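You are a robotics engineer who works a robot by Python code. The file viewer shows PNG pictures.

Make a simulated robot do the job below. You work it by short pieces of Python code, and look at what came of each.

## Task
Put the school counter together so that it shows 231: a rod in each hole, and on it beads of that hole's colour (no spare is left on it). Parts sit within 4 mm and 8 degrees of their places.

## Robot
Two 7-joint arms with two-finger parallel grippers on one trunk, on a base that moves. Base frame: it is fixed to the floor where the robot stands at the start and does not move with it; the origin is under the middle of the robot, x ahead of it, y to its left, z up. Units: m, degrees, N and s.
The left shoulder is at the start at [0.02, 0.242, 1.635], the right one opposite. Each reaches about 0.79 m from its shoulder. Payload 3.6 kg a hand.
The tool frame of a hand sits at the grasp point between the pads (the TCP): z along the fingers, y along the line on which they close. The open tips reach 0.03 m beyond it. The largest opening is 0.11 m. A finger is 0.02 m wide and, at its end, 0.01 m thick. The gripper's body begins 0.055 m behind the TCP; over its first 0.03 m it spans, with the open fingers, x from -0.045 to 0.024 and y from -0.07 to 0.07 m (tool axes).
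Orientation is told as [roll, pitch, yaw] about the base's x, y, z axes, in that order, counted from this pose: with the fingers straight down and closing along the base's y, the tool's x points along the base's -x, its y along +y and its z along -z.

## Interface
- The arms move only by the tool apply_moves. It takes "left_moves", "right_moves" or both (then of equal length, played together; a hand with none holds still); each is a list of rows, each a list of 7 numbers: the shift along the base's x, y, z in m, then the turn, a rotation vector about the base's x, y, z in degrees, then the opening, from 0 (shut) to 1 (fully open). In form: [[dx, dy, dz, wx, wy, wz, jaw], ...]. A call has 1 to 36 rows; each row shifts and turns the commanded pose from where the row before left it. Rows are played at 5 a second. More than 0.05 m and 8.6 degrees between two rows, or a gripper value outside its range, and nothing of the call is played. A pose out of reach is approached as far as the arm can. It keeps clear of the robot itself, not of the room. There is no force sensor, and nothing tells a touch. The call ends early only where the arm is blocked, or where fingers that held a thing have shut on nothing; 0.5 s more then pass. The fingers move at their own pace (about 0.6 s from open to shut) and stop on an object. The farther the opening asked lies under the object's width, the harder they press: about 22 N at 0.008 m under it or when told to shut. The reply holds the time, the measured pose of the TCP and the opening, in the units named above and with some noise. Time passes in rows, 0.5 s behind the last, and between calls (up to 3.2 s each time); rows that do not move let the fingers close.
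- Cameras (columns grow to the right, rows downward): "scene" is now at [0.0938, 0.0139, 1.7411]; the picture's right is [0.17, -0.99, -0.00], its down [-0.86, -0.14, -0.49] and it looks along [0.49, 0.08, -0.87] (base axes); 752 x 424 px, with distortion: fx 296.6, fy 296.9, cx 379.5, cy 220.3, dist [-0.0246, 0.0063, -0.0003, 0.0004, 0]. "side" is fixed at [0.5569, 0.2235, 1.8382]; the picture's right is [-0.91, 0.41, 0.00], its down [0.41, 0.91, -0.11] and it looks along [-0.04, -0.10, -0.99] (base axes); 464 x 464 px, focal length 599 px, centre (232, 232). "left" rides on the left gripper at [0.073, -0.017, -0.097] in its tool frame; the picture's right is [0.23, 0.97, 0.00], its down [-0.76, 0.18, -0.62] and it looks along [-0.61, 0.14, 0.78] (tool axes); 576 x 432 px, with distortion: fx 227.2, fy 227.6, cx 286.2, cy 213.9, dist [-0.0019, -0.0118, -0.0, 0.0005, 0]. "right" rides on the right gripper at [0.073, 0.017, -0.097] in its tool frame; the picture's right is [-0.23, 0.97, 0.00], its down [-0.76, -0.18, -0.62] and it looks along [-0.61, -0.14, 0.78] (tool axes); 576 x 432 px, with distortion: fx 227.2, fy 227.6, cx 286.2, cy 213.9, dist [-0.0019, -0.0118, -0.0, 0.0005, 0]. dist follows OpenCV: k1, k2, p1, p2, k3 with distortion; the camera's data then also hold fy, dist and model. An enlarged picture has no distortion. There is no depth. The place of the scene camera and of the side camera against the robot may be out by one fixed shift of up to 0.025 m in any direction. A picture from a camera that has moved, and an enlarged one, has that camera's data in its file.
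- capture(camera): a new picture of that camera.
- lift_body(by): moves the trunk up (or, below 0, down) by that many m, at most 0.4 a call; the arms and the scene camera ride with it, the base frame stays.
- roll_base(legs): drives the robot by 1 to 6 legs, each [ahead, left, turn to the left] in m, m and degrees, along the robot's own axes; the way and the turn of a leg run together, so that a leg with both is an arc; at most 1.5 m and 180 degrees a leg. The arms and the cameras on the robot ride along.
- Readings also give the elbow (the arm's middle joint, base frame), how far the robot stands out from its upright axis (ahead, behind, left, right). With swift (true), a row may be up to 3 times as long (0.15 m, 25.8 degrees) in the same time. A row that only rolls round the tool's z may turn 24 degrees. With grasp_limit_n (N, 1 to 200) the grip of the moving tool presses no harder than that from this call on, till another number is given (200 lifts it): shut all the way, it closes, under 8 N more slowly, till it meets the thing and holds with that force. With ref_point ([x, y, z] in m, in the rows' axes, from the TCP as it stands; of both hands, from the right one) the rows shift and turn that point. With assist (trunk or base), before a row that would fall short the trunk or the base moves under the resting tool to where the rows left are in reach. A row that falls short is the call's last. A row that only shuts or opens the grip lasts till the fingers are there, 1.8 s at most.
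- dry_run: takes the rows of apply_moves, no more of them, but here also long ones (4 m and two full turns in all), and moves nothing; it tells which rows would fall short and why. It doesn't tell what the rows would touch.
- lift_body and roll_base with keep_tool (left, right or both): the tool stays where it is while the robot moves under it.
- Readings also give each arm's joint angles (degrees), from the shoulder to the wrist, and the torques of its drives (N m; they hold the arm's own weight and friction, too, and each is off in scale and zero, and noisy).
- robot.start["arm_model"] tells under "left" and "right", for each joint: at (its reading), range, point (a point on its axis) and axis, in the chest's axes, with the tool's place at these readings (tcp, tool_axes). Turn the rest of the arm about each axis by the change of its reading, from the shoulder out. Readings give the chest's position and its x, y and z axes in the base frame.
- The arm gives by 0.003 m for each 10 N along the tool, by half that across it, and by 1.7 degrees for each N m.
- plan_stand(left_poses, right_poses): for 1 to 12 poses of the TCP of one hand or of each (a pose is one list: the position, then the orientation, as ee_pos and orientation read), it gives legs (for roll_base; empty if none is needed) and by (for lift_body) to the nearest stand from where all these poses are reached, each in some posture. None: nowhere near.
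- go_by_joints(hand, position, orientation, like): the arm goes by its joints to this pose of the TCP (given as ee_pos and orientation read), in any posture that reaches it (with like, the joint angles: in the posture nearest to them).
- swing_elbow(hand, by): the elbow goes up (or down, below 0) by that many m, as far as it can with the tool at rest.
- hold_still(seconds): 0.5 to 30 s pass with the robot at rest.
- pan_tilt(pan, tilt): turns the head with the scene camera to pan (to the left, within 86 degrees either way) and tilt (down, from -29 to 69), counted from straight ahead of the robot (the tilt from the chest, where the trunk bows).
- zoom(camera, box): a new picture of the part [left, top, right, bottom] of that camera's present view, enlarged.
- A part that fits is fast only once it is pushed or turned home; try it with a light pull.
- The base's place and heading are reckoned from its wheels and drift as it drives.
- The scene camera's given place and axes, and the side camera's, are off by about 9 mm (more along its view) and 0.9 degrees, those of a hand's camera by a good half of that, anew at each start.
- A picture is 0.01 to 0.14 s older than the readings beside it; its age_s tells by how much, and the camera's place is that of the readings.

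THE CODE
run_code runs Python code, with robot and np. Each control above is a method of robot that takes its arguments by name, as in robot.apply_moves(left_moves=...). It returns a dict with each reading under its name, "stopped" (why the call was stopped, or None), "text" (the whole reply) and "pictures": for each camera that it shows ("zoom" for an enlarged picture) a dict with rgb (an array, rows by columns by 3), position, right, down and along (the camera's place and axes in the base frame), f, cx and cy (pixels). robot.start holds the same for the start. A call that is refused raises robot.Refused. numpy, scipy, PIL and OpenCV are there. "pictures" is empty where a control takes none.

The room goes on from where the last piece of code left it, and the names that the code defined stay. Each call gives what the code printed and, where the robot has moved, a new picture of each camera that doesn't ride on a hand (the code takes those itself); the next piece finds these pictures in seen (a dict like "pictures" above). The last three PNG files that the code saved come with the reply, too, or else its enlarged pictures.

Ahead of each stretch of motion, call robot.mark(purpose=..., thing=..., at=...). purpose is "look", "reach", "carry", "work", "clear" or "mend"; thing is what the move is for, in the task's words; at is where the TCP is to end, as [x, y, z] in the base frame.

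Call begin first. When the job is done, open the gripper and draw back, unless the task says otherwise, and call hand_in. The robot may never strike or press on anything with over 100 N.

Request:
begin()

```text
The code runs in /workdir/runs/start0.
time: 0.0
left_ee_pos: [0.3614, 0.1971, 1.1359]
left_orientation: [0.0, 0.1, 0.0]
left_grip_width: 0.1101
left_joint angles: [5.1, 2.8, -11.0, 90.9, 43.2, -117.5, 50.6]
left_joint torques: [12.2, -0.66, 0.09, 6.89, -0.02, 0.02, 0.06]
left_elbow: [0.0775, 0.2507, 1.325]
right_ee_pos: [0.3237, -0.4295, 1.1448]
right_orientation: [0.0, 0.1, 0.0]
right_grip_width: 0.11
right_joint angles: [-2.5, 27.4, 6.2, 90.1, 63.2, -110.2, 30.2]
right_joint torques: [6.55, 6.89, 3.39, 5.14, -0.02, 0.0, -0.01]
right_elbow: [0.0385, -0.3876, 1.358]
trunk travel left (down, up): [-0.748, 0.015]
robot x, y, heading: [0.002, 0.0001, -0.2]
stands out: [0.42, 0.27, 0.305, 0.499]
chest position: [0.001, 0.0004, 1.6333]
chest axes: [[1.0, 0.0, 0.0001], [0.0, 1.0, 0.0001], [-0.0001, -0.0001, 1.0]]
head pan, tilt: [9.6, 60.5]
at 0 s; pictures: scene, side
```

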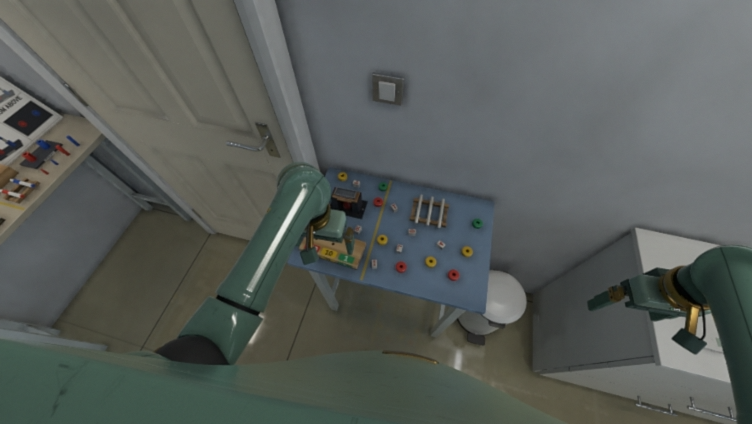

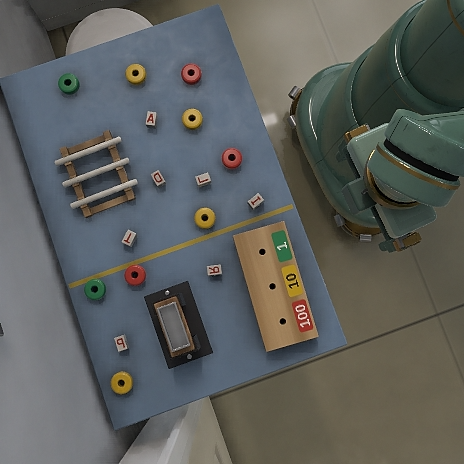

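```python
import json
print(robot.start.keys())
for k,v in robot.start['pictures'].items():
    print(k,{a:b for a,b in v.items() if a!='rgb'})
print(robot.start['arm_model'])
from PIL import Image
z1=robot.zoom(camera='side',box=[220,200,350,360])
z2=robot.zoom(camera='side',box=[40,110,160,230])
z3=robot.zoom(camera='scene',box=[280,150,510,320])
print(z1['text'])
```

```text
dict_keys(['stopped', 'text', 'time', 'left_ee_pos', 'left_orientation', 'left_grip_width', 'left_joint angles', 'left_joint torques', 'left_elbow', 'right_ee_pos', 'right_orientation', 'right_grip_width', 'right_joint angles', 'right_joint torques', 'right_elbow', 'trunk travel left (down, up)', 'robot x, y, heading', 'stands out', 'chest position', 'chest axes', 'head pan, tilt', 'pictures', 'arm_model'])
scene {'position': array([0.0938, 0.0139, 1.7411]), 'right': array([ 1.659e-01, -9.861e-01, -1.000e-04]), 'down': array([-0.8582, -0.1443, -0.4927]), 'along': array([ 0.4858,  0.0819, -0.8702]), 'f': 296.6, 'cx': 379.5, 'cy': 220.3, 'fy': 296.9, 'dist': array([-0.0246,  0.0063, -0.0003,  0.0004,  0.    ]), 'model': 'radial', 'age_s': 0.045}
right {'position': array([ 0.2501, -0.4113,  1.241 ]), 'right': array([0.2273, 0.9738, 0.0023]), 'down': array([ 0.7627, -0.1795,  0.6213]), 'along': array([ 0.6055, -0.1395, -0.7836]), 'f': 227.2, 'cx': 286.2, 'cy': 213.9, 'fy': 227.6, 'dist': array([-0.0019, -0.0118, -0.    ,  0.0005,  0.    ]), 'model': 'radial', 'age_s': 0.035}
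left {'position': array([0.2876, 0.179 , 1.2325]), 'right': array([-2.273e-01,  9.738e-01, -4.000e-04]), 'down': array([0.7616, 0.178 , 0.6232]), 'along': array([ 0.607 ,  0.1413, -0.782 ]), 'f': 227.2, 'cx': 286.2, 'cy': 213.9, 'fy': 227.6, 'dist': array([-0.0019, -0.0118, -0.    ,  0.0005,  0.    ]), 'model': 'radial', 'age_s': 0.046}
side {'position': array([0.5569, 0.2235, 1.8382]), 'right': array([-0.911 ,  0.4123,  0.    ]), 'down': array([ 0.41  ,  0.9059, -0.106 ]), 'along': array([-0.0437, -0.0965, -0.9944]), 'f': 599.0, 'cx': 232.0, 'cy': 232.0, 'age_s': 0.02}
{'left': {'at': [5.15, 2.79, -11.04, 90.95, 43.21, -117.46, 50.6], 'range': [[-66.0, 170.0], [-23.0, 147.0], [-147.0, 147.0], [2.0, 144.0], [-164.0, 164.0], [-164.0, 164.0], [-172.0, 172.0]], 'point': [[0.0196, 0.1739, 0.0002], [0.0196, 0.2419, 0.0002], [0.028, 0.2464, -0.0929], [0.0762, 0.2514, -0.3078], [0.1693, 0.2351, -0.328], [0.3606, 0.1975, -0.3093], [0.3606, 0.1974, -0.3643]], 'axis': [[0.0, -1.0, 0.0001], [0.9959, 0.0, 0.09], [-0.0899, -0.0485, 0.9948], [-0.1864, -0.9803, -0.0647], [-0.9767, 0.192, -0.0955], [-0.6691, -0.5496, 0.5004], [0.0002, 0.0002, 1.0]], 'slides': [False, False, False, False, False, False, False], 'tcp': [0.3605, 0.1974, -0.4993], 'tool_axes': [[-1.0, -0.0001, 0.0002], [-0.0001, 1.0, -0.0002], [-0.0002, -0.0002, -1.0]]}, 'right': {'at': [-2.51, 27.4, 6.21, 90.11, 63.16, -110.23, 30.2], 'range': [[-66.0, 170.0], [-23.0, 147.0], [-147.0, 147.0], [2.0, 144.0], [-164.0, 164.0], [-164.0, 164.0], [-172.0, 172.0]], 'point': [[0.0196, -0.1735, 0.0003], [0.0196, -0.2415, 0.0003], [0.016, -0.2846, -0.0827], [0.0366, -0.3879, -0.2763], [0.1273, -0.4101, -0.3014], [0.3222, -0.4288, -0.2997], [0.3222, -0.4288, -0.3547]], 'axis': [[0.0, -1.0, 0.0001], [-0.9991, 0.0, 0.0435], [-0.0386, -0.4603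, -0.8869], [-0.0881, -0.8826, 0.4619], [0.9954, -0.0951, 0.0082], [0.4351, -0.7484, -0.5005], [-0.0008, 0.0, -1.0]], 'slides': [False, False, False, False, False, False, False], 'tcp': [0.322, -0.4288, -0.4897], 'tool_axes': [[-1.0, 0.0001, 0.0008], [0.0001, 1.0, 0.0], [-0.0008, 0.0, -1.0]]}}
2.90 times; it has an f, cx and cy of its own
at 0 s; pictures: 002_zoom.png, 003_zoom.png, 004_zoom.png
```

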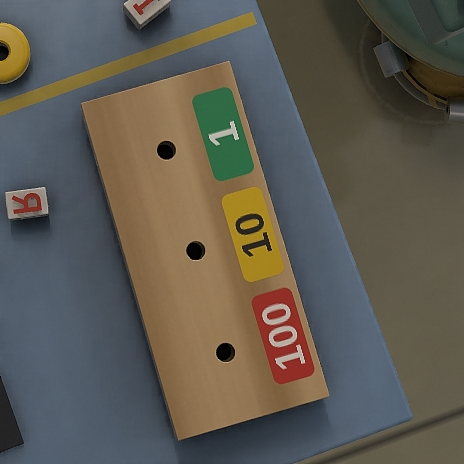

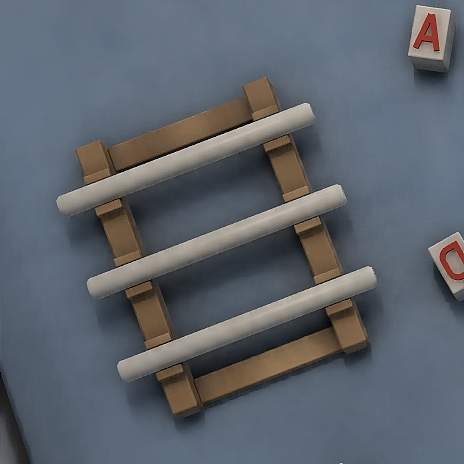

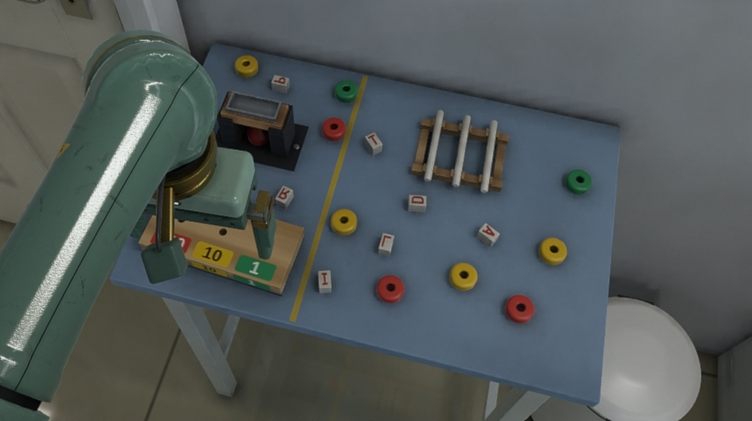

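```python
import cv2
def save(p,name,scale=1):
    im=p['rgb'] if isinstance(p,dict) else p
    if scale!=1: im=cv2.resize(im,None,fx=scale,fy=scale,interpolation=cv2.INTER_CUBIC)
    Image.fromarray(im).save(name)
L0=robot.capture(camera='left')['pictures']['left']
R0=robot.capture(camera='right')['pictures']['right']
save(L0,'L0.png',2);save(R0,'R0.png',2)
print({a:b for a,b in z3['pictures']['zoom'].items() if a!='rgb'})
print({a:b for a,b in z1['pictures']['zoom'].items() if a!='rgb'})
```

```text
{'position': array([0.0938, 0.0139, 1.7411]), 'right': array([ 1.659e-01, -9.861e-01, -1.000e-04]), 'down': array([-0.8582, -0.1443, -0.4927]), 'along': array([ 0.4858,  0.0819, -0.8702]), 'f': 729.8, 'cx': 337.3, 'cy': 173.6, 'age_s': 0.045}
{'position': array([0.5569, 0.2235, 1.8382]), 'right': array([-0.911 ,  0.4123,  0.    ]), 'down': array([ 0.41  ,  0.9059, -0.106 ]), 'along': array([-0.0437, -0.0965, -0.9944]), 'f': 1737.2, 'cx': 78.3, 'cy': 92.8, 'age_s': 0.02}
at 0 s; pictures: L0.png, R0.png
```

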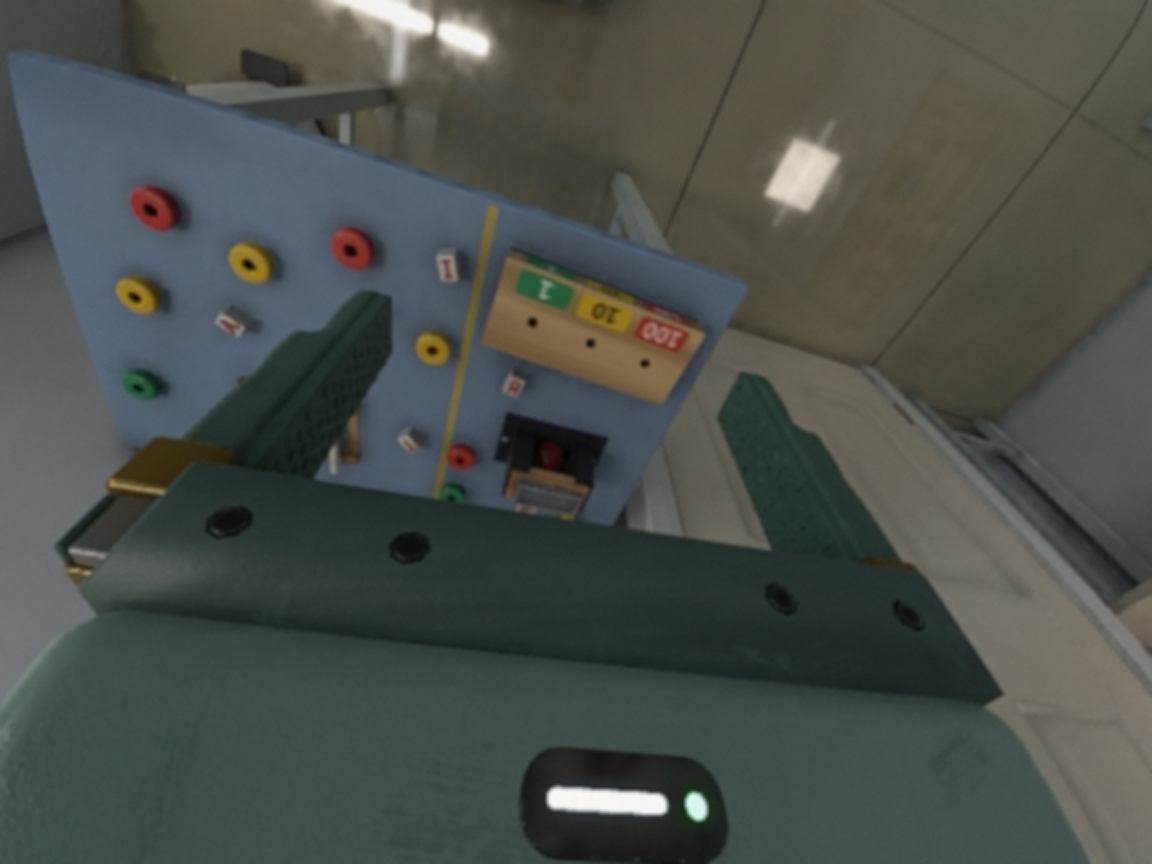

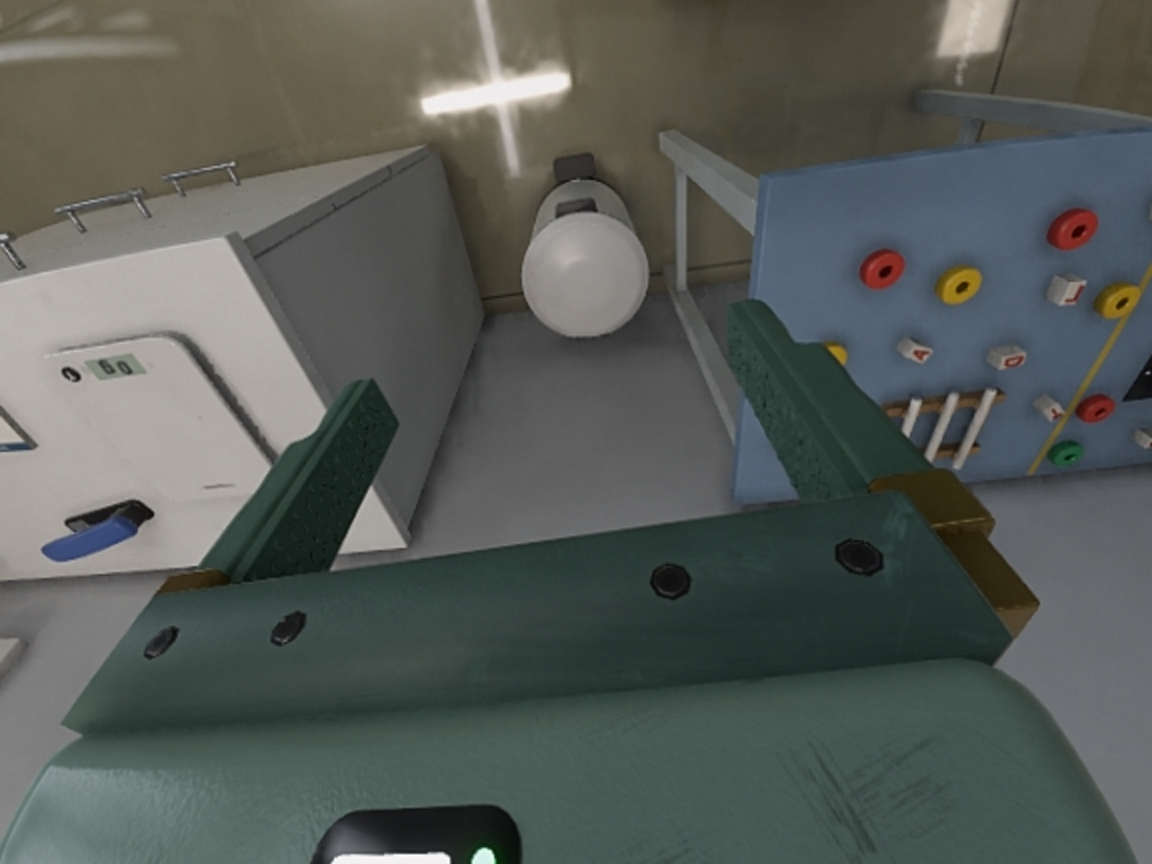

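```python
from scipy.spatial.transform import Rotation as Rot
from scipy.optimize import least_squares
def camR(p):
    M=np.array([p['right'],p['down'],p['along']],float).T
    u,s,vt=np.linalg.svd(M); return u@vt
def K(p): return np.array([[p['f'],0,p['cx']],[0,p.get('fy',p['f']),p['cy']],[0,0,1.]])
def norm_xy(p,uv):
    d=p.get('dist',None)
    if d is None: d=np.zeros(5)
    return cv2.undistortPoints(np.array(uv,float).reshape(-1,1,2),K(p),np.array(d,float)).reshape(-1,2)
def ray(p,uv):
    x=norm_xy(p,uv)[0]; v=camR(p)@np.array([x[0],x[1],1]); return np.array(p['position'],float),v/np.linalg.norm(v)
def proj(p,X):
    X=np.atleast_2d(np.array(X,float)); Xc=(X-p['position'])@camR(p)
    d=p.get('dist',None)
    if d is None: d=np.zeros(5)
    return cv2.projectPoints(Xc,np.zeros(3),np.zeros(3),K(p),np.array(d,float))[0].reshape(-1,2)
def tri(obs):
    A=np.zeros((3,3));b=np.zeros(3)
    for p,uv in obs:
        o,v=ray(p,uv);M=np.eye(3)-np.outer(v,v);A+=M;b+=M@o
    X=np.linalg.solve(A,b)
    return X,[float(np.round(np.linalg.norm(np.cross(X-ray(p,uv)[0],ray(p,uv)[1])),4)) for p,uv in obs]
def onz(p,uv,z):
    o,v=ray(p,uv);return o+v*(z-o[2])/v[2]
SD=robot.start['pictures']['side'];SC=robot.start['pictures']['scene'];ZS=z3['pictures']['zoom']
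rough={
'r1':[(SD,(190.5,73.5)),(ZS,(520,307)),(L0,(75,104.5)),(R0,(442.5,135))],
'y1':[(SD,(192,118)),(ZS,(463,275)),(L0,(124,132)),(R0,(481,143))],
'r2':[(SD,(231.5,158)),(ZS,(390,287)),(L0,(175,125)),(R0,(539,115))],
'y2':[(SD,(135.5,73)),(ZS,(553,249)),(L0,(67.5,149))],
'g1':[(SD,(68,83)),(ZS,(579.5,179.5)),(L0,(69,192.5))],
'y3':[(SD,(204.5,218)),(ZS,(343.5,220)),(L0,(216,175)),(R0,(560.5,151))],
'r3':[(SD,(135,275)),(ZS,(333.5,127)),(L0,(230.5,229)),(R0,(549,204.5))],
'g2':[(SD,(94.5,289.5)),(ZS,(345.5,89.5)),(R0,(534,227))],
'h1':[(SD,(262.3,251.8)),(L0,(266,161))],
'h10':[(SD,(272.3,286.3)),(ZS,(223,231.5)),(L0,(295,171.5))],
'h100':[(SD,(282.7,321.3)),(L0,(322,181.5))],
}
P0={}
for k,o in rough.items():
    X,e=tri(o);P0[k]=X;print(k,X.round(4),e)
```

```text
r1 [ 0.4595 -0.1628  0.8131] [0.003, 0.0112, 0.0058, 0.0062]
y1 [ 0.4911 -0.0861  0.8149] [0.0026, 0.0096, 0.0063, 0.0053]
r2 [0.4573 0.0078 0.815 ] [0.0029, 0.0085, 0.0056, 0.0046]
y2 [ 0.5536 -0.2111  0.8003] [0.0031, 0.0059, 0.0076]
g1 [ 0.6711 -0.2461  0.7988] [0.0037, 0.006, 0.0059]
y3 [0.5436 0.0845 0.8158] [0.0023, 0.0068, 0.0052, 0.0038]
r3 [0.692  0.125  0.8146] [0.0021, 0.005, 0.0057, 0.0026]
g2 [0.7627 0.1162 0.8174] [0.0026, 0.0037, 0.002]
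h1 [0.4801 0.1812 0.8371] [0.0035, 0.0035]
h10 [0.4881 0.2397 0.8333] [0.003, 0.0031, 0.0044]
h100 [0.497  0.2982 0.8398] [0.0023, 0.0023]
at 0 s; pictures: none, as the robot has not moved
```

```python
def zoomat(cam,X,half,base=None):
    p=base if base is not None else robot.capture(camera=cam)['pictures'][cam]
    uv=proj(p,X)[0];H,W=p['rgb'].shape[:2]
    hw=half*W/H
    cx=min(max(uv[0],hw),W-hw);cy=min(max(uv[1],half),H-half)
    return robot.zoom(camera=cam,box=[float(cx-hw),float(cy-half),float(cx+hw),float(cy+half)])['pictures']['zoom']
rodc=onz(SD,(96,174),0.83);print(rodc)
Zrod_sc=zoomat('scene',rodc,28,SC)
Zrod_sd=zoomat('side',rodc,45,SD)
Zrod_r=zoomat('right',rodc,36,R0)
save(Zrod_sc,'a.png',2);save(Zrod_sd,'b.png',2);save(Zrod_r,'c.png',2)
```

```text
[ 0.68336635 -0.06116862  0.83      ]
at 0 s; pictures: a.png, b.png, c.png
```

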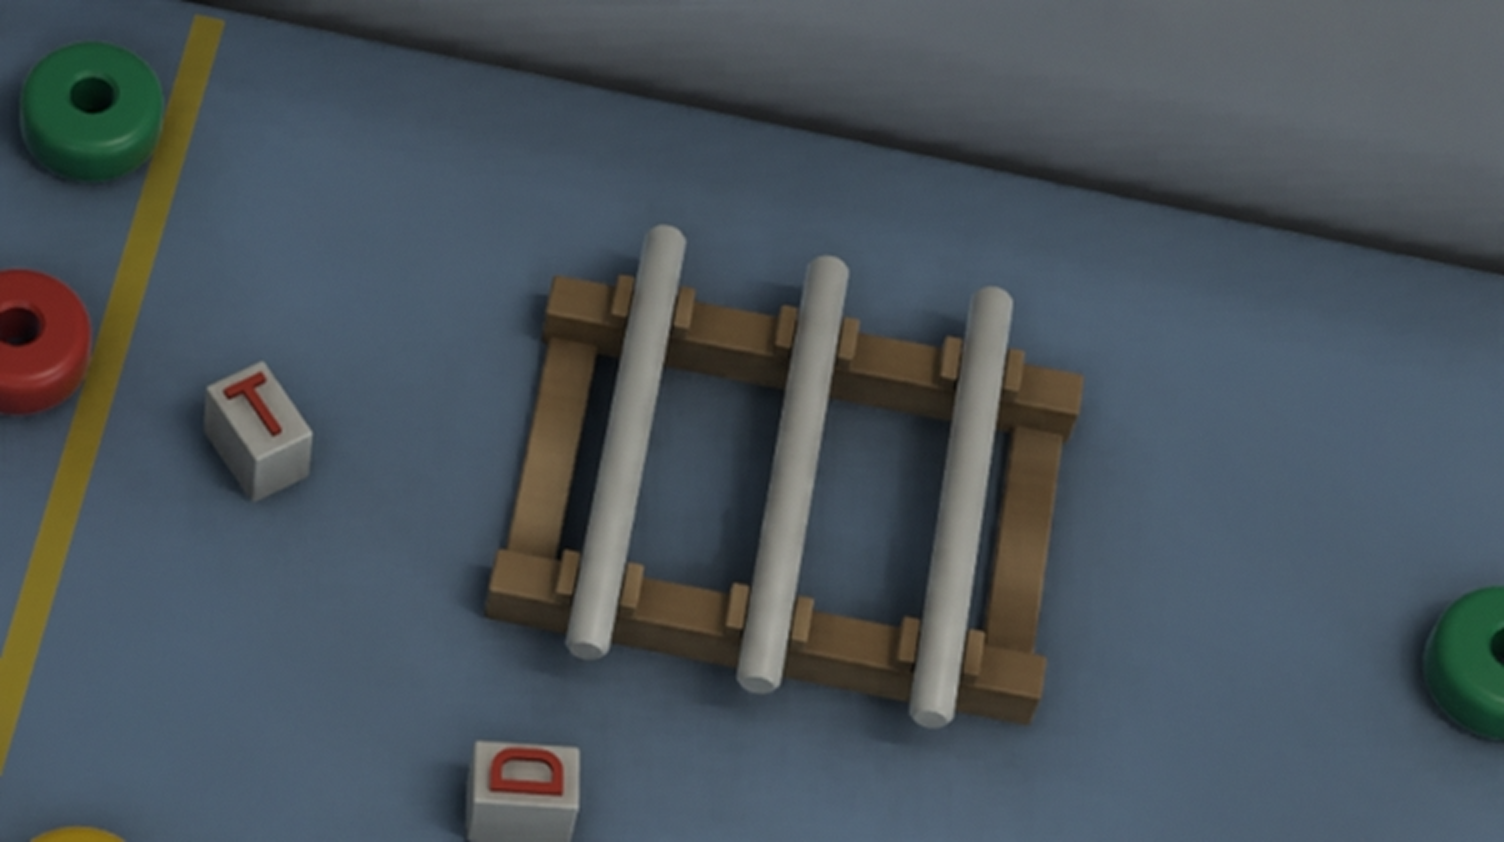

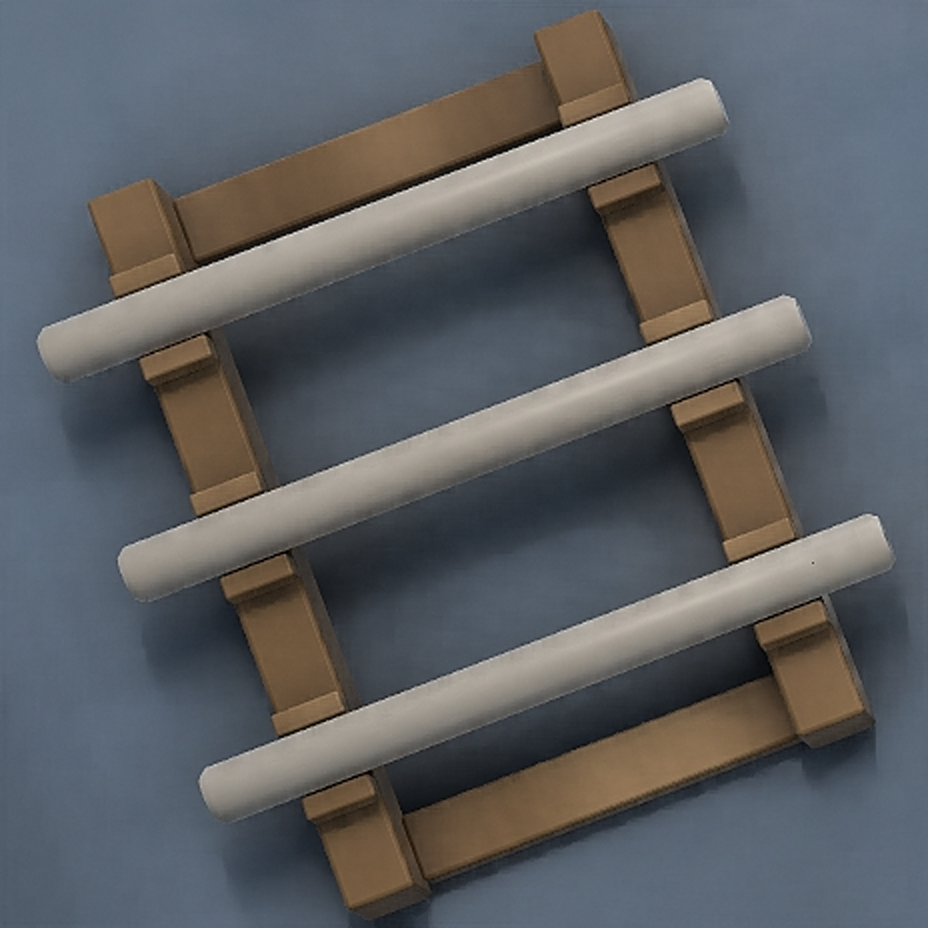

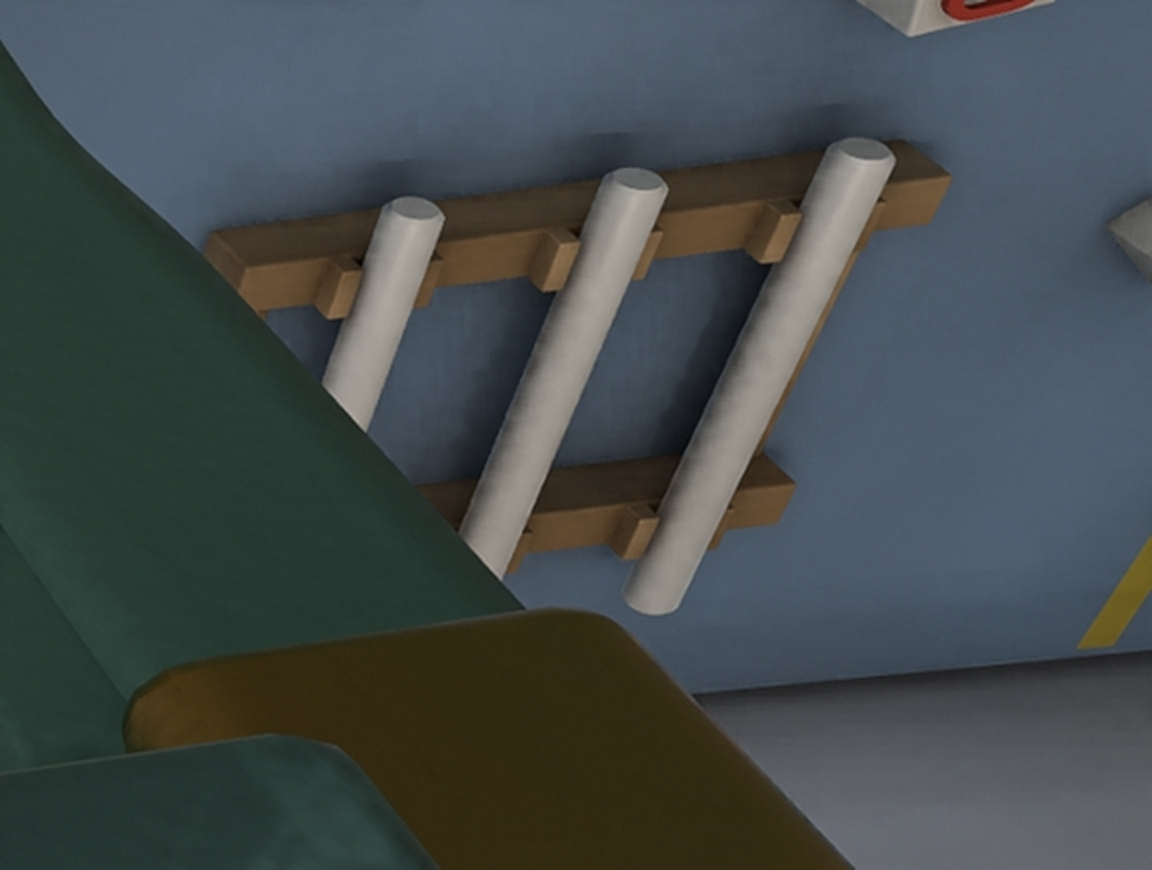

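```python
Zc_sd=zoomat('side',P0['h10'],70,SD)
Zc_l=zoomat('left',P0['h10'],50,L0)
Zc_sc=zoomat('scene',P0['h10'],28,SC)
save(Zc_sd,'a.png',2);save(Zc_l,'b.png',2);save(Zc_sc,'c.png',2)
```

```text
at 0 s; pictures: a.png, b.png, c.png
```

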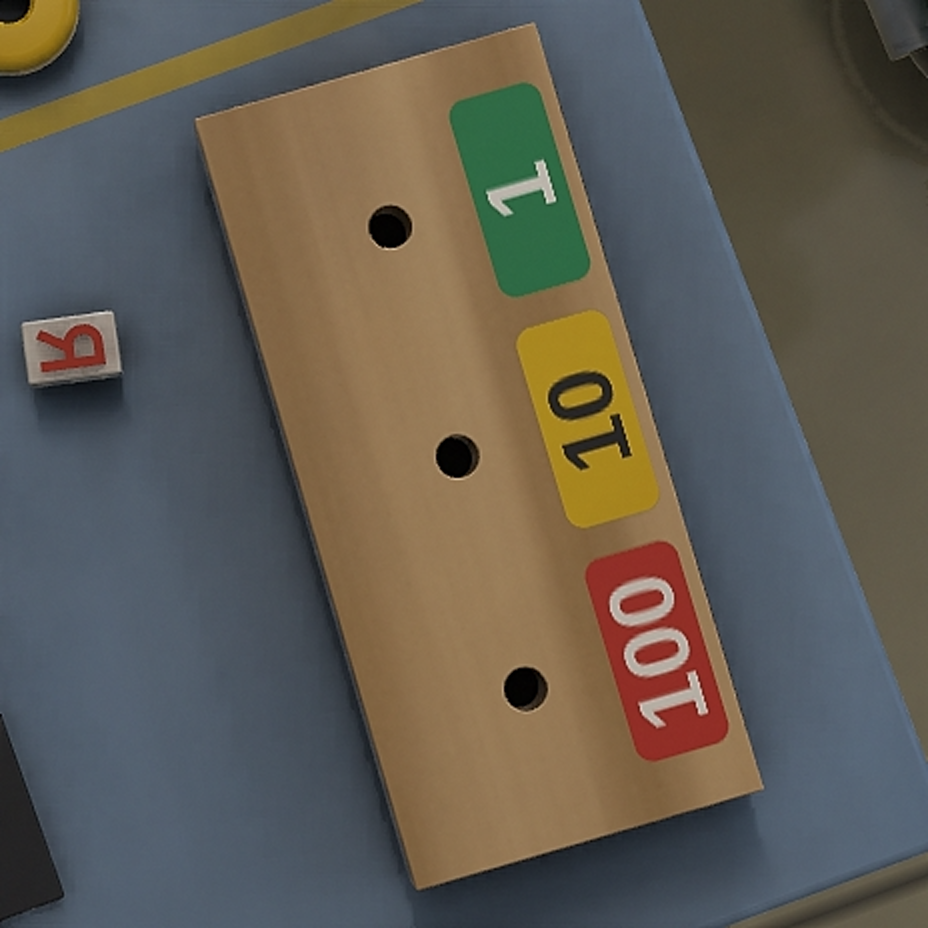

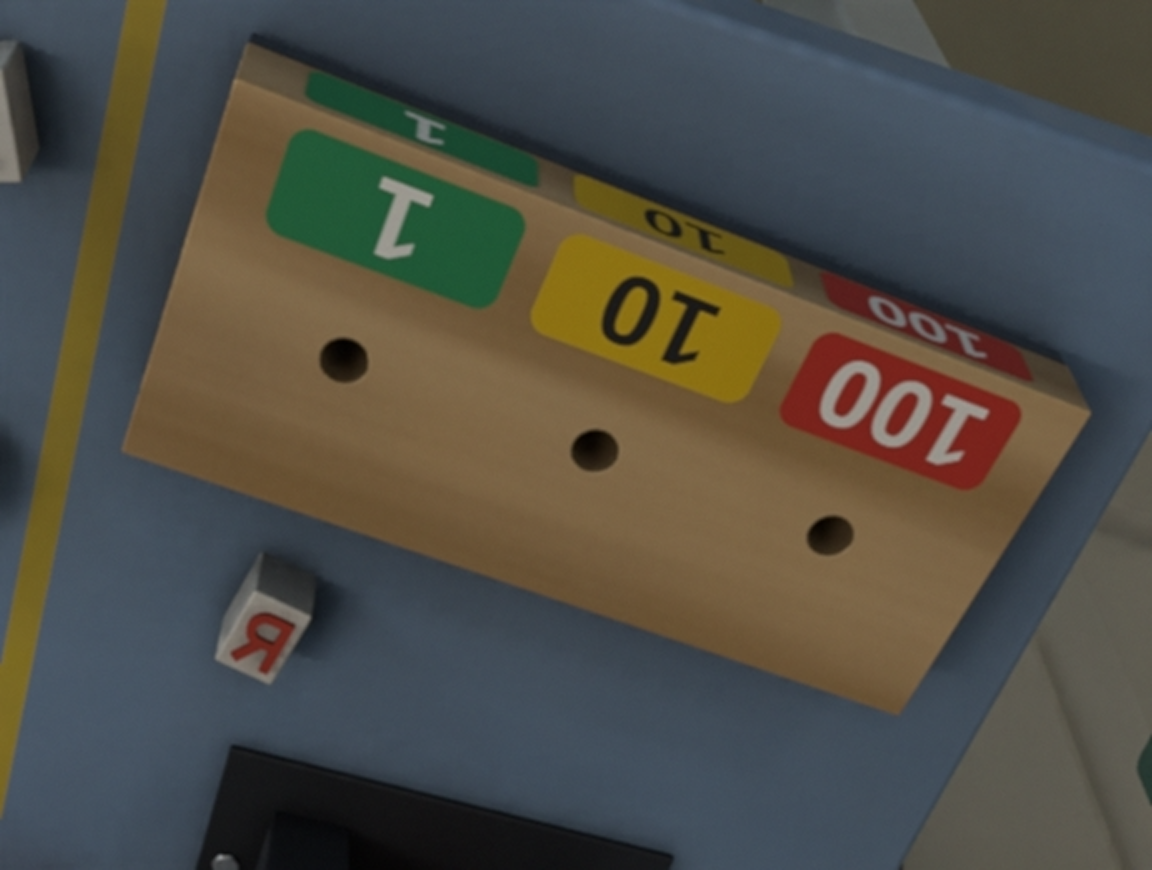

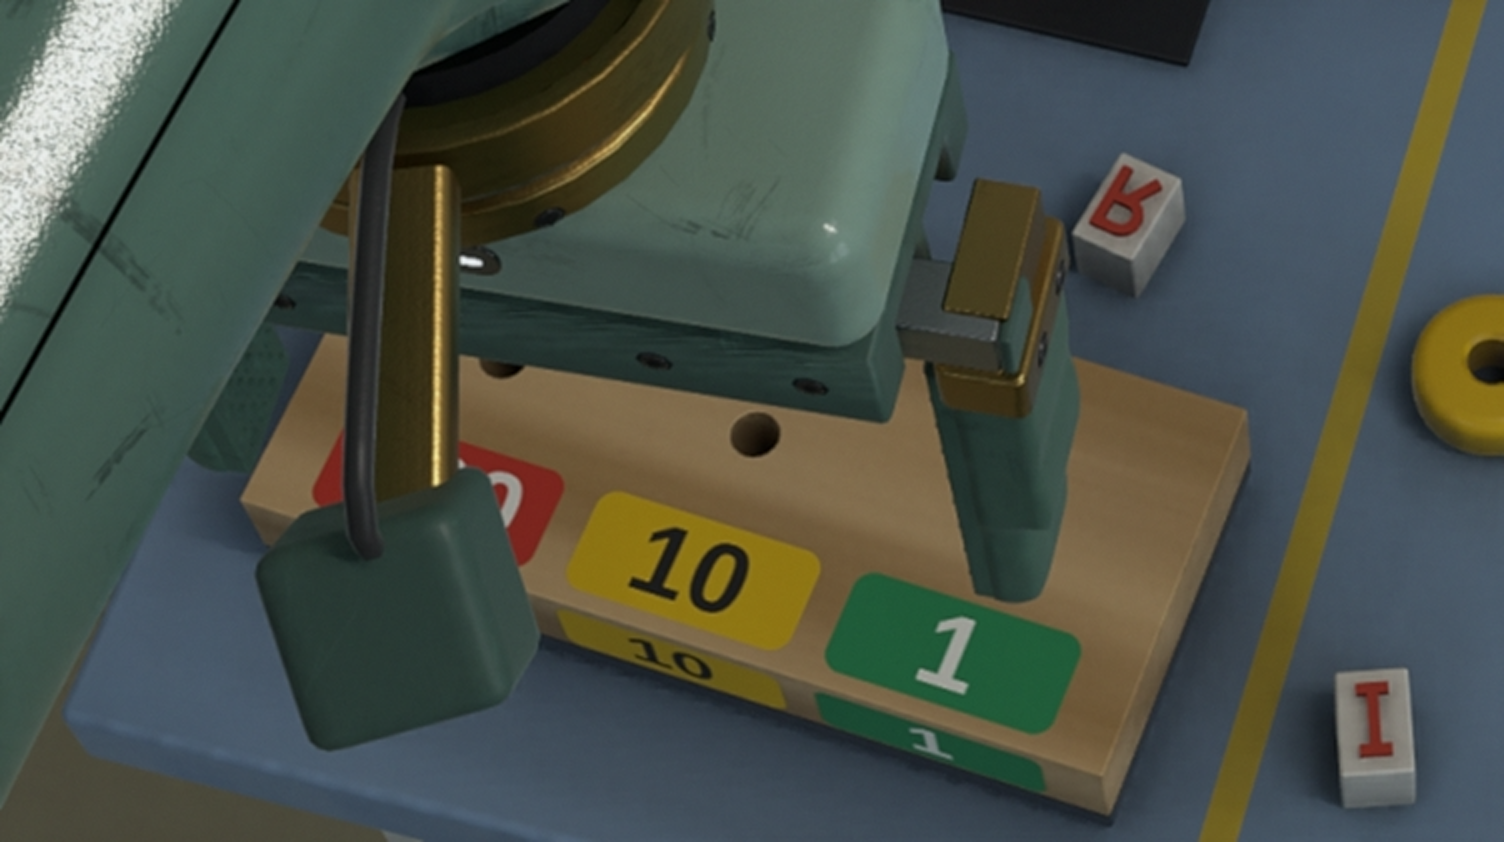

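```python
P0['y4']=onz(SD,(121.5,383),0.815)
beads=['r1','r2','r3','y1','y2','y3','y4','g1','g2']
base={'side':SD,'scene':SC,'left':L0,'right':R0}
half={'side':38.7,'scene':35.4,'left':36,'right':36}
ZB={}
rows=[]
for cam in base:
    row=[]
    for b in beads:
        z=zoomat(cam,P0[b],half[cam],base[cam]);ZB[cam,b]=z
        uv=proj(z,P0[b])[0]
        im=cv2.getRectSubPix(z['rgb'],(200,200),(float(round(uv[0]))-0.5,float(round(uv[1]))-0.5))
        row.append(im)
    rows.append(np.hstack(row))
save(np.vstack(rows),'a.png')
```

```text
at 0 s; pictures: a.png
```

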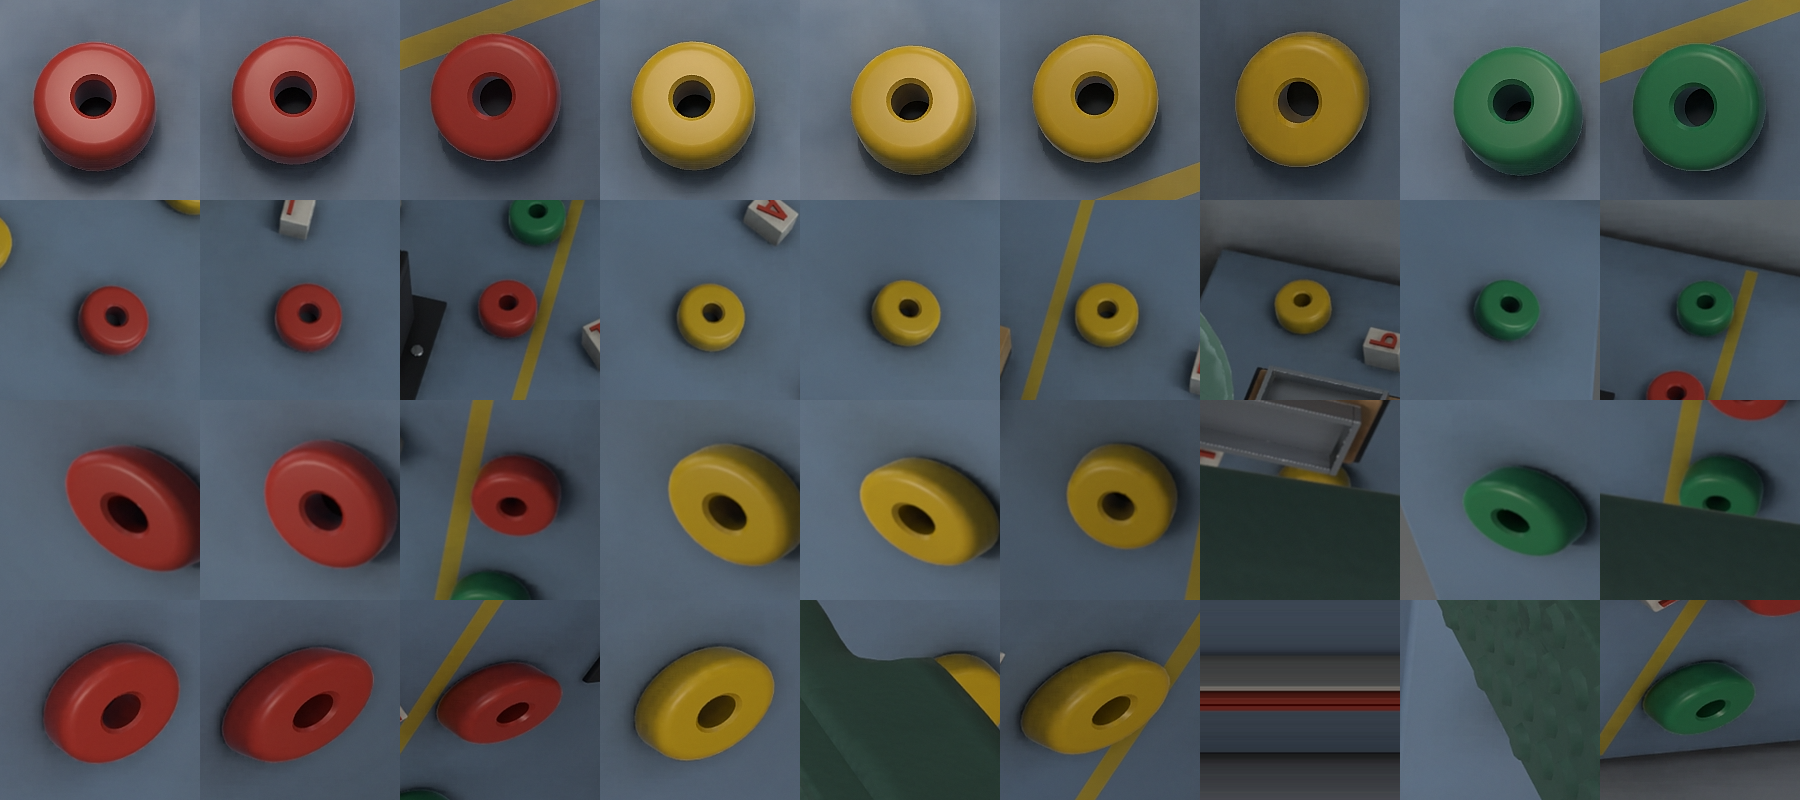

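```python
def colmask(rgb,c):
    h=cv2.cvtColor(cv2.GaussianBlur(rgb,(0,0),0.8),cv2.COLOR_RGB2HSV).astype(int)
    H,S,V=h[...,0],h[...,1],h[...,2]
    if c=='r': m=((H<10)|(H>168))&(S>80)&(V>25)
    if c=='y': m=(H>15)&(H<35)&(S>100)&(V>35)
    if c=='g': m=(H>60)&(H<88)&(S>100)&(V>20)
    return m.astype(np.uint8)
def bead_hull(z,c,uv):
    m=colmask(z['rgb'],c);m=cv2.morphologyEx(m,cv2.MORPH_CLOSE,np.ones((5,5),np.uint8))
    cs,_=cv2.findContours(m,cv2.RETR_EXTERNAL,cv2.CHAIN_APPROX_NONE)
    cs=[k for k in cs if cv2.contourArea(k)>500]
    k=min(cs,key=lambda k:np.linalg.norm(k.reshape(-1,2).mean(0)-uv))
    return cv2.convexHull(k).reshape(-1,2).astype(float)
def hull_centre(z,h):
    o,v=ray(z,h.mean(0));a=np.cross(v,[0,0,1.]);a/=np.linalg.norm(a);b=np.cross(v,a)
    n=norm_xy(z,h);V=np.c_[n,np.ones(len(n))]@camR(z).T
    q=np.c_[V@a/(V@v),V@b/(V@v)]
    M=cv2.moments((q*1e4).astype(np.float32));c=np.array([M['m10'],M['m01']])/M['m00']/1e4
    d=v+a*c[0]+b*c[1]
    return proj(z,o+d)[0],np.ptp(q,axis=0)
def meta(p): return {a:b for a,b in p.items() if a!='rgb'}
OBS=[]
def add(cam,frame,p,name,uv,s=1.0): OBS.append(dict(cam=cam,frame=frame,p=meta(p),name=name,uv=np.array(uv,float),s=s))
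skip={('side','r3'),('left','y4'),('left','g2'),('right','y2'),('right','y4'),('right','g1'),('right','y3')}
skip.remove(('side','r3'))
for (cam,b),z in ZB.items():
    if (cam,b) in skip: continue
    h=bead_hull(z,b[0],proj(z,P0[b])[0]);uv,ext=hull_centre(z,h)
    d=np.linalg.norm(P0[b]-z['position'])
    print(cam,b,uv.round(1),(ext*d*1000).round(1))
    add(cam,0,z,b,uv,1.0)
def h2(u): return (np.array(u,float)+0.5)/2-0.5
for n,u in {'h1':(390.5,227),'h10':(457.5,456),'h100':(525.5,689),'cFR':(196,119),'cNR':(535,23),'cNL':(763,789),'cFL':(417,890)}.items(): add('side',0,Zc_sd,n,h2(u),0.7)
for n,u in {'h1':(344,360),'h10':(595,450),'h100':(830,535.5),'cFR':(122,450),'cNR':(237,78),'cNL':(1091,411),'cFL':(899,715),'cNRb':(251,44)}.items(): add('left',0,Zc_l,n,h2(u),0.7)
for n,u in {'h10':(755.5,434.5),'cFR':(1246,410),'cNR':(1105,772),'cNL':(242,499),'cNRb':(1111,817)}.items(): add('scene',0,Zc_sc,n,h2(u),0.7)
# rods: A = left (largest y), B, C; n = near end centre; rack corners
for n,u in {'An':(587,649),'Bn':(759,684),'Cn':(932,718),'kNL':(491,584),'kFL':(554,277),'kNR':(1043,694),'kFR':(1083,375)}.items(): add('scene',0,Zrod_sc,n,h2(u),1)
for n,u in {'An':(885,541),'Bn':(802,322),'Cn':(719,105),'kNL':(864,711),'kFL':(351,905),'kNR':(597,10),'kFR':(89,204)}.items(): add('side',0,Zrod_sd,n,h2(u),1.2)
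for n,u in {'An':(863,149),'Bn':(636,179),'Cn':(415,208),'kNL':(951,176),'kFL':(779,520),'kNR':(246,267)}.items(): add('right',0,Zrod_r,n,h2(u),1)
R00=np.diag([-1.,1,-1])
def Rof(o): return Rot.from_euler('xyz',o,degrees=True).as_matrix()@R00
def Oof(R): return Rot.from_matrix(R@R00).as_euler('xyz',degrees=True)
rp=[[0.65,-0.02,0.85,0,-35,0],[0.65,-0.10,0.85,0,-35,0],[0.497,0.28,0.90,0,55,-90],[0.48,0.16,0.90,0,55,-90]]
lp=[[0.44,0.008,0.83,0,-35,0],[0.75,0.116,0.83,0,-35,0],[0.54,-0.2,0.83,0,-35,-30],[0.48,0.3,0.87,0,-35,-8]]
print(robot.plan_stand(right_poses=rp)['text'])
print(robot.plan_stand(left_poses=lp)['text'])
print(robot.plan_stand(left_poses=lp,right_poses=rp)['text'])
print(robot.plan_stand(left_poses=lp+[[0.65,-0.10,0.85,0,-35,0],[0.497,0.31,0.90,0,55,90],[0.48,0.2,0.90,0,55,90]])['text'])
```

```text
side r1 [226.5 237.3] [35.8 36.6]
side r2 [225.  230.5] [35.4 36.3]
side r3 [226.2 228.2] [36.1 35.9]
side y1 [224.8 235.9] [35.8 36.3]
side y2 [244.9 240.6] [36.2 36.7]
side y3 [227.  229.1] [35.7 35.9]
side y4 [233.4 230.6] [35.9 36.4]
side g1 [249.5 242.2] [35.9 36.6]
side g2 [229.2 238.4] [35.3 35.5]
scene r1 [387.  228.8] [36.9 37.1]
scene r2 [384.1 226.8] [37.1 37.3]
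scene r3 [383.6 219.2] [37.1 35.8]
scene y1 [385.8 225.4] [36.7 36.6]
scene y2 [379.9 221.4] [37.  36.9]
scene y3 [382.4 223.8] [36.4 36.3]
scene y4 [379.9 217.2] [36.6 35.3]
scene g1 [380.6 219.7] [36.8 36.3]
scene g2 [380.7 219. ] [36.3 35.4]
left r1 [347.7 235.8] [35.8 34. ]
left r2 [322.1 224.6] [35.6 35.4]
left r3 [303.4 212.3] [35.3 33.1]
left y1 [333.4 227.4] [35.5 34.3]
left y2 [332.4 235.6] [36.4 33.3]
left y3 [311.1 214.9] [35.4 34.7]
left g1 [324.6 230.8] [36.2 31.6]
right r1 [292.4 223.6] [35.6 34.5]
right r2 [309.9 233.3] [35.5 32.5]
right r3 [390.2 221.9] [35.6 29.2]
right y1 [281.5 225.9] [35.3 33. ]
right g2 [301.6 213.9] [34.6 28.3]
legs: [[0.075, 0.075, 0.0]]
by: -0.5
legs: [[0.075, -0.075, 0.0]]
by: -0.5
legs: [[0.075, 0.0, 0.0]]
by: -0.5
legs: [[0.075, -0.075, 0.0]]
by: -0.5
at 0 s; pictures: scene, side
```

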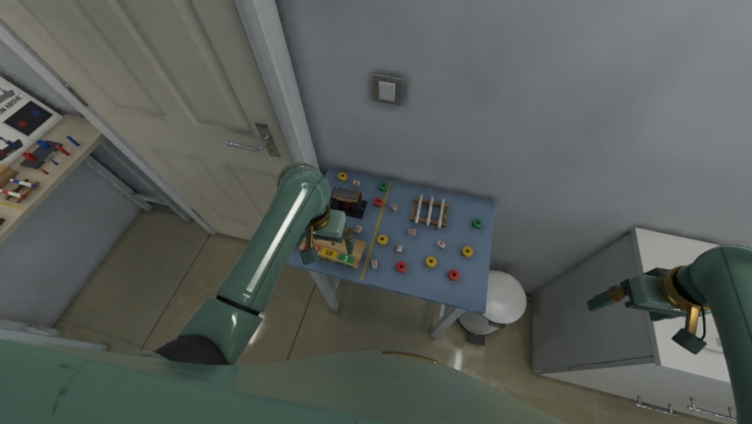

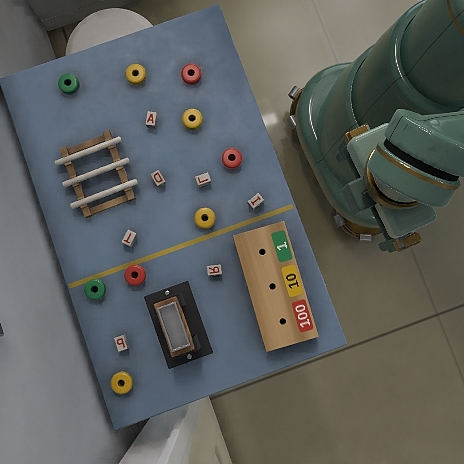

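```python
CAMS=['side','scene','left','right']
PRI={'side':(0.015,0.7),'scene':(0.015,0.7),'left':(0.0035,0.35),'right':(0.0035,0.35)}
def BA0(OBS,planes):
    names=sorted({o['name'] for o in OBS})
    X0={n:tri([(o['p'],o['uv']) for o in OBS if o['name']==n])[0] for n in names}
    x0=np.r_[np.zeros(24),np.concatenate([X0[n] for n in names])]
    pre=[(CAMS.index(o['cam']),names.index(o['name']),camR(o['p']),np.array(o['p']['position']),norm_xy(o['p'],o['uv'])[0],o['p']['f']/o['s']) for o in OBS]
    def f(x):
        C=x[:24].reshape(4,6);X=x[24:].reshape(-1,3);r=[]
        dR=[Rot.from_rotvec(c[3:]).as_matrix() for c in C]
        for ci,ni,R,t,n,w in pre:
            Xc=((X[ni]-t)@R-C[ci,:3])@dR[ci];r+=list((Xc[:2]/Xc[2]-n)*w)
        for i,c in enumerate(CAMS): r+=list(C[i,:3]/PRI[c][0])+list(C[i,3:]/np.radians(PRI[c][1]))
        for pl in planes:
            z=np.array([X[names.index(n),2] for n in pl if n in names]);r+=list((z-z.mean())/0.0003)
        return np.array(r)
    s=least_squares(f,x0,loss='soft_l1',f_scale=2,x_scale=0.01)
    return s,dict(zip(names,s.x[24:].reshape(-1,3)))
PL=[beads,['h1','h10','h100','cFR','cNR','cNL','cFL'],['An','Bn','Cn'],['kNL','kFL','kNR','kFR']]
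s,P=BA0(OBS,PL)
for i,c in enumerate(CAMS): print(c,(s.x[6*i:6*i+3]*1000).round(1),np.degrees(s.x[6*i+3:6*i+6]).round(2))
for n in P: print(n,P[n].round(4))
r=s.fun[:2*len(OBS)].reshape(-1,2)
print('rms',r.std())
for o,e in zip(OBS,r):
    if np.abs(e).max()>1.5: print(o['cam'],o['name'],e.round(1))
CORR={c:s.x[6*i:6*i+6].copy() for i,c in enumerate(CAMS)}
def fix(cam,p):
    q=dict(p);R=camR(p);c=CORR[cam];q['position']=np.array(p['position'])+R@c[:3];R2=R@Rot.from_rotvec(c[3:]).as_matrix()
    q['right'],q['down'],q['along']=R2.T;return q
zt=P['r1'][2]-0.009
for u in [(219,4),(347,345),(114,429),(0,78)]: print('table',onz(fix('side',SD),u,zt).round(3))
for n,u in {'A':(151,118),'D':(157,178),'L':(203,179),'I':(255,201),'T':(129,238),'R':(213,270),'P':(121,343)}.items(): print(n,onz(fix('side',SD),u,zt+0.025).round(3))
for u in [(293,100),(297,140),(315,180),(335,222),(360,238)]: print('base',onz(fix('side',SD),u,0.2).round(3))
```

```text
side [ 2.9 14.4 -2.1] [ 0.29 -0.14  0.18]
scene [-9.9  3.4 23.5] [ 0.5   0.05 -0.37]
left [-0.6  1.3 -0.8] [0.15 0.14 0.07]
right [-1.  -1.  -0.1] [ 0.08 -0.24 -0.22]
An [ 0.6292 -0.0169  0.8139]
Bn [ 0.627  -0.0574  0.8139]
Cn [ 0.6248 -0.0976  0.8139]
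cFL [0.5471 0.3397 0.8293]
cFR [0.5169 0.1403 0.8293]
cNL [0.4576 0.3529 0.8292]
cNR [0.4278 0.1537 0.8293]
cNRb [0.4294 0.1541 0.8001]
g1 [ 0.6698 -0.2326  0.8031]
g2 [0.7706 0.1239 0.8032]
h1 [0.4834 0.1859 0.8293]
h10 [0.4923 0.2459 0.8293]
h100 [0.5014 0.3058 0.8293]
kFL [0.7361 0.0021 0.8089]
kFR [ 0.7298 -0.128   0.8088]
kNL [0.6449 0.0071 0.8088]
kNR [ 0.6378 -0.1234  0.8088]
r1 [ 0.4629 -0.1581  0.803 ]
r2 [0.4609 0.0125 0.8032]
r3 [0.6982 0.1302 0.8031]
y1 [ 0.4954 -0.0814  0.8032]
y2 [ 0.5536 -0.1988  0.8031]
y3 [0.5478 0.0897 0.8032]
y4 [0.7912 0.2876 0.8031]
rms 0.44664406718316135
scene kNL [-0.   1.8]
table [ 0.362 -0.262  0.794]
table [0.416 0.39  0.794]
table [0.836 0.353 0.794]
table [ 0.78  -0.299  0.794]
A [ 0.561 -0.109  0.819]
D [ 0.595 -0.006  0.819]
L [0.523 0.028 0.819]
I [0.457 0.101 0.819]
T [0.68  0.069 0.819]
R [0.572 0.179 0.819]
P [0.763 0.226 0.819]
base [ 0.176 -0.2    0.2  ]
base [ 0.215 -0.091  0.2  ]
base [0.218 0.033 0.2  ]
base [0.219 0.162 0.2  ]
base [0.175 0.231 0.2  ]
at 0 s; pictures: none, as the robot has not moved
```

```python
Zh=robot.zoom(camera='scene',box=[575,255,752,355])['pictures']['zoom']
Zf1=robot.zoom(camera='left',box=[60,130,220,250])['pictures']['zoom']
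Zf2=robot.zoom(camera='left',box=[330,175,490,295])['pictures']['zoom']
def overlay(p,segs,scale=2,col=(255,0,255)):
    im=cv2.resize(p['rgb'],None,fx=scale,fy=scale,interpolation=cv2.INTER_CUBIC)
    for sg in segs:
        uv=(proj(p,sg)+0.5)*scale-0.5
        if len(uv)==1: cv2.drawMarker(im,tuple(int(round(v)) for v in uv[0]),col,cv2.MARKER_CROSS,12,1)
        else: cv2.polylines(im,[(uv*16).round().astype(np.int32)],False,col,1,cv2.LINE_AA,4)
    return im
def fingerbox(tcp,R,w):
    out=[]
    for sgn in(-1,1):
        y=sgn*w/2
        out.append(np.array([[0.01,y,-0.055],[0.01,y,0.03],[-0.01,y,0.03],[-0.01,y,-0.055]])@R.T+tcp)
        out.append(np.array([[0.01,y,0],[-0.01,y,0]])@R.T+tcp)
        out.append(np.array([[0.01,y,0.03],[0.01,y+sgn*0.01,0.03],[-0.01,y+sgn*0.01,0.03],[-0.01,y,0.03]])@R.T+tcp)
    return out
st=robot.start
save(overlay(fix('scene',Zh),fingerbox(np.array(st['right_ee_pos']),Rof(st['right_orientation']),0.11)),'a.png')
fb=fingerbox(np.array(st['left_ee_pos']),Rof(st['left_orientation']),0.11)
save(overlay(Zf1,fb),'b.png');save(overlay(Zf2,fb),'c.png')
Rl=Rof(st['left_orientation'])
print((L0['position']-np.array(st['left_ee_pos']))@Rl, Rl.T@camR(L0))
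print(meta(Zf1),meta(L0))
```

```text
[ 0.07396849 -0.0181     -0.09647105] [[ 2.27276726e-01 -7.60441080e-01 -6.08337615e-01]
 [ 9.73829877e-01  1.77996263e-01  1.41324806e-01]
 [ 8.12634149e-04 -6.24537184e-01  7.80994651e-01]]
{'position': array([0.2876, 0.179 , 1.2325]), 'right': array([-2.273e-01,  9.738e-01, -4.000e-04]), 'down': array([0.7616, 0.178 , 0.6232]), 'along': array([ 0.607 ,  0.1413, -0.782 ]), 'f': 794.7, 'cx': 807.5, 'cy': 302.9, 'age_s': 0.046} {'position': array([0.2876, 0.179 , 1.2325]), 'right': array([-2.273e-01,  9.738e-01, -4.000e-04]), 'down': array([0.7616, 0.178 , 0.6232]), 'along': array([ 0.607 ,  0.1413, -0.782 ]), 'f': 227.2, 'cx': 286.2, 'cy': 213.9, 'fy': 227.6, 'dist': array([-0.0019, -0.0118, -0.    ,  0.0005,  0.    ]), 'model': 'radial', 'age_s': 0.046}
at 0 s; pictures: a.png, b.png, c.png
```

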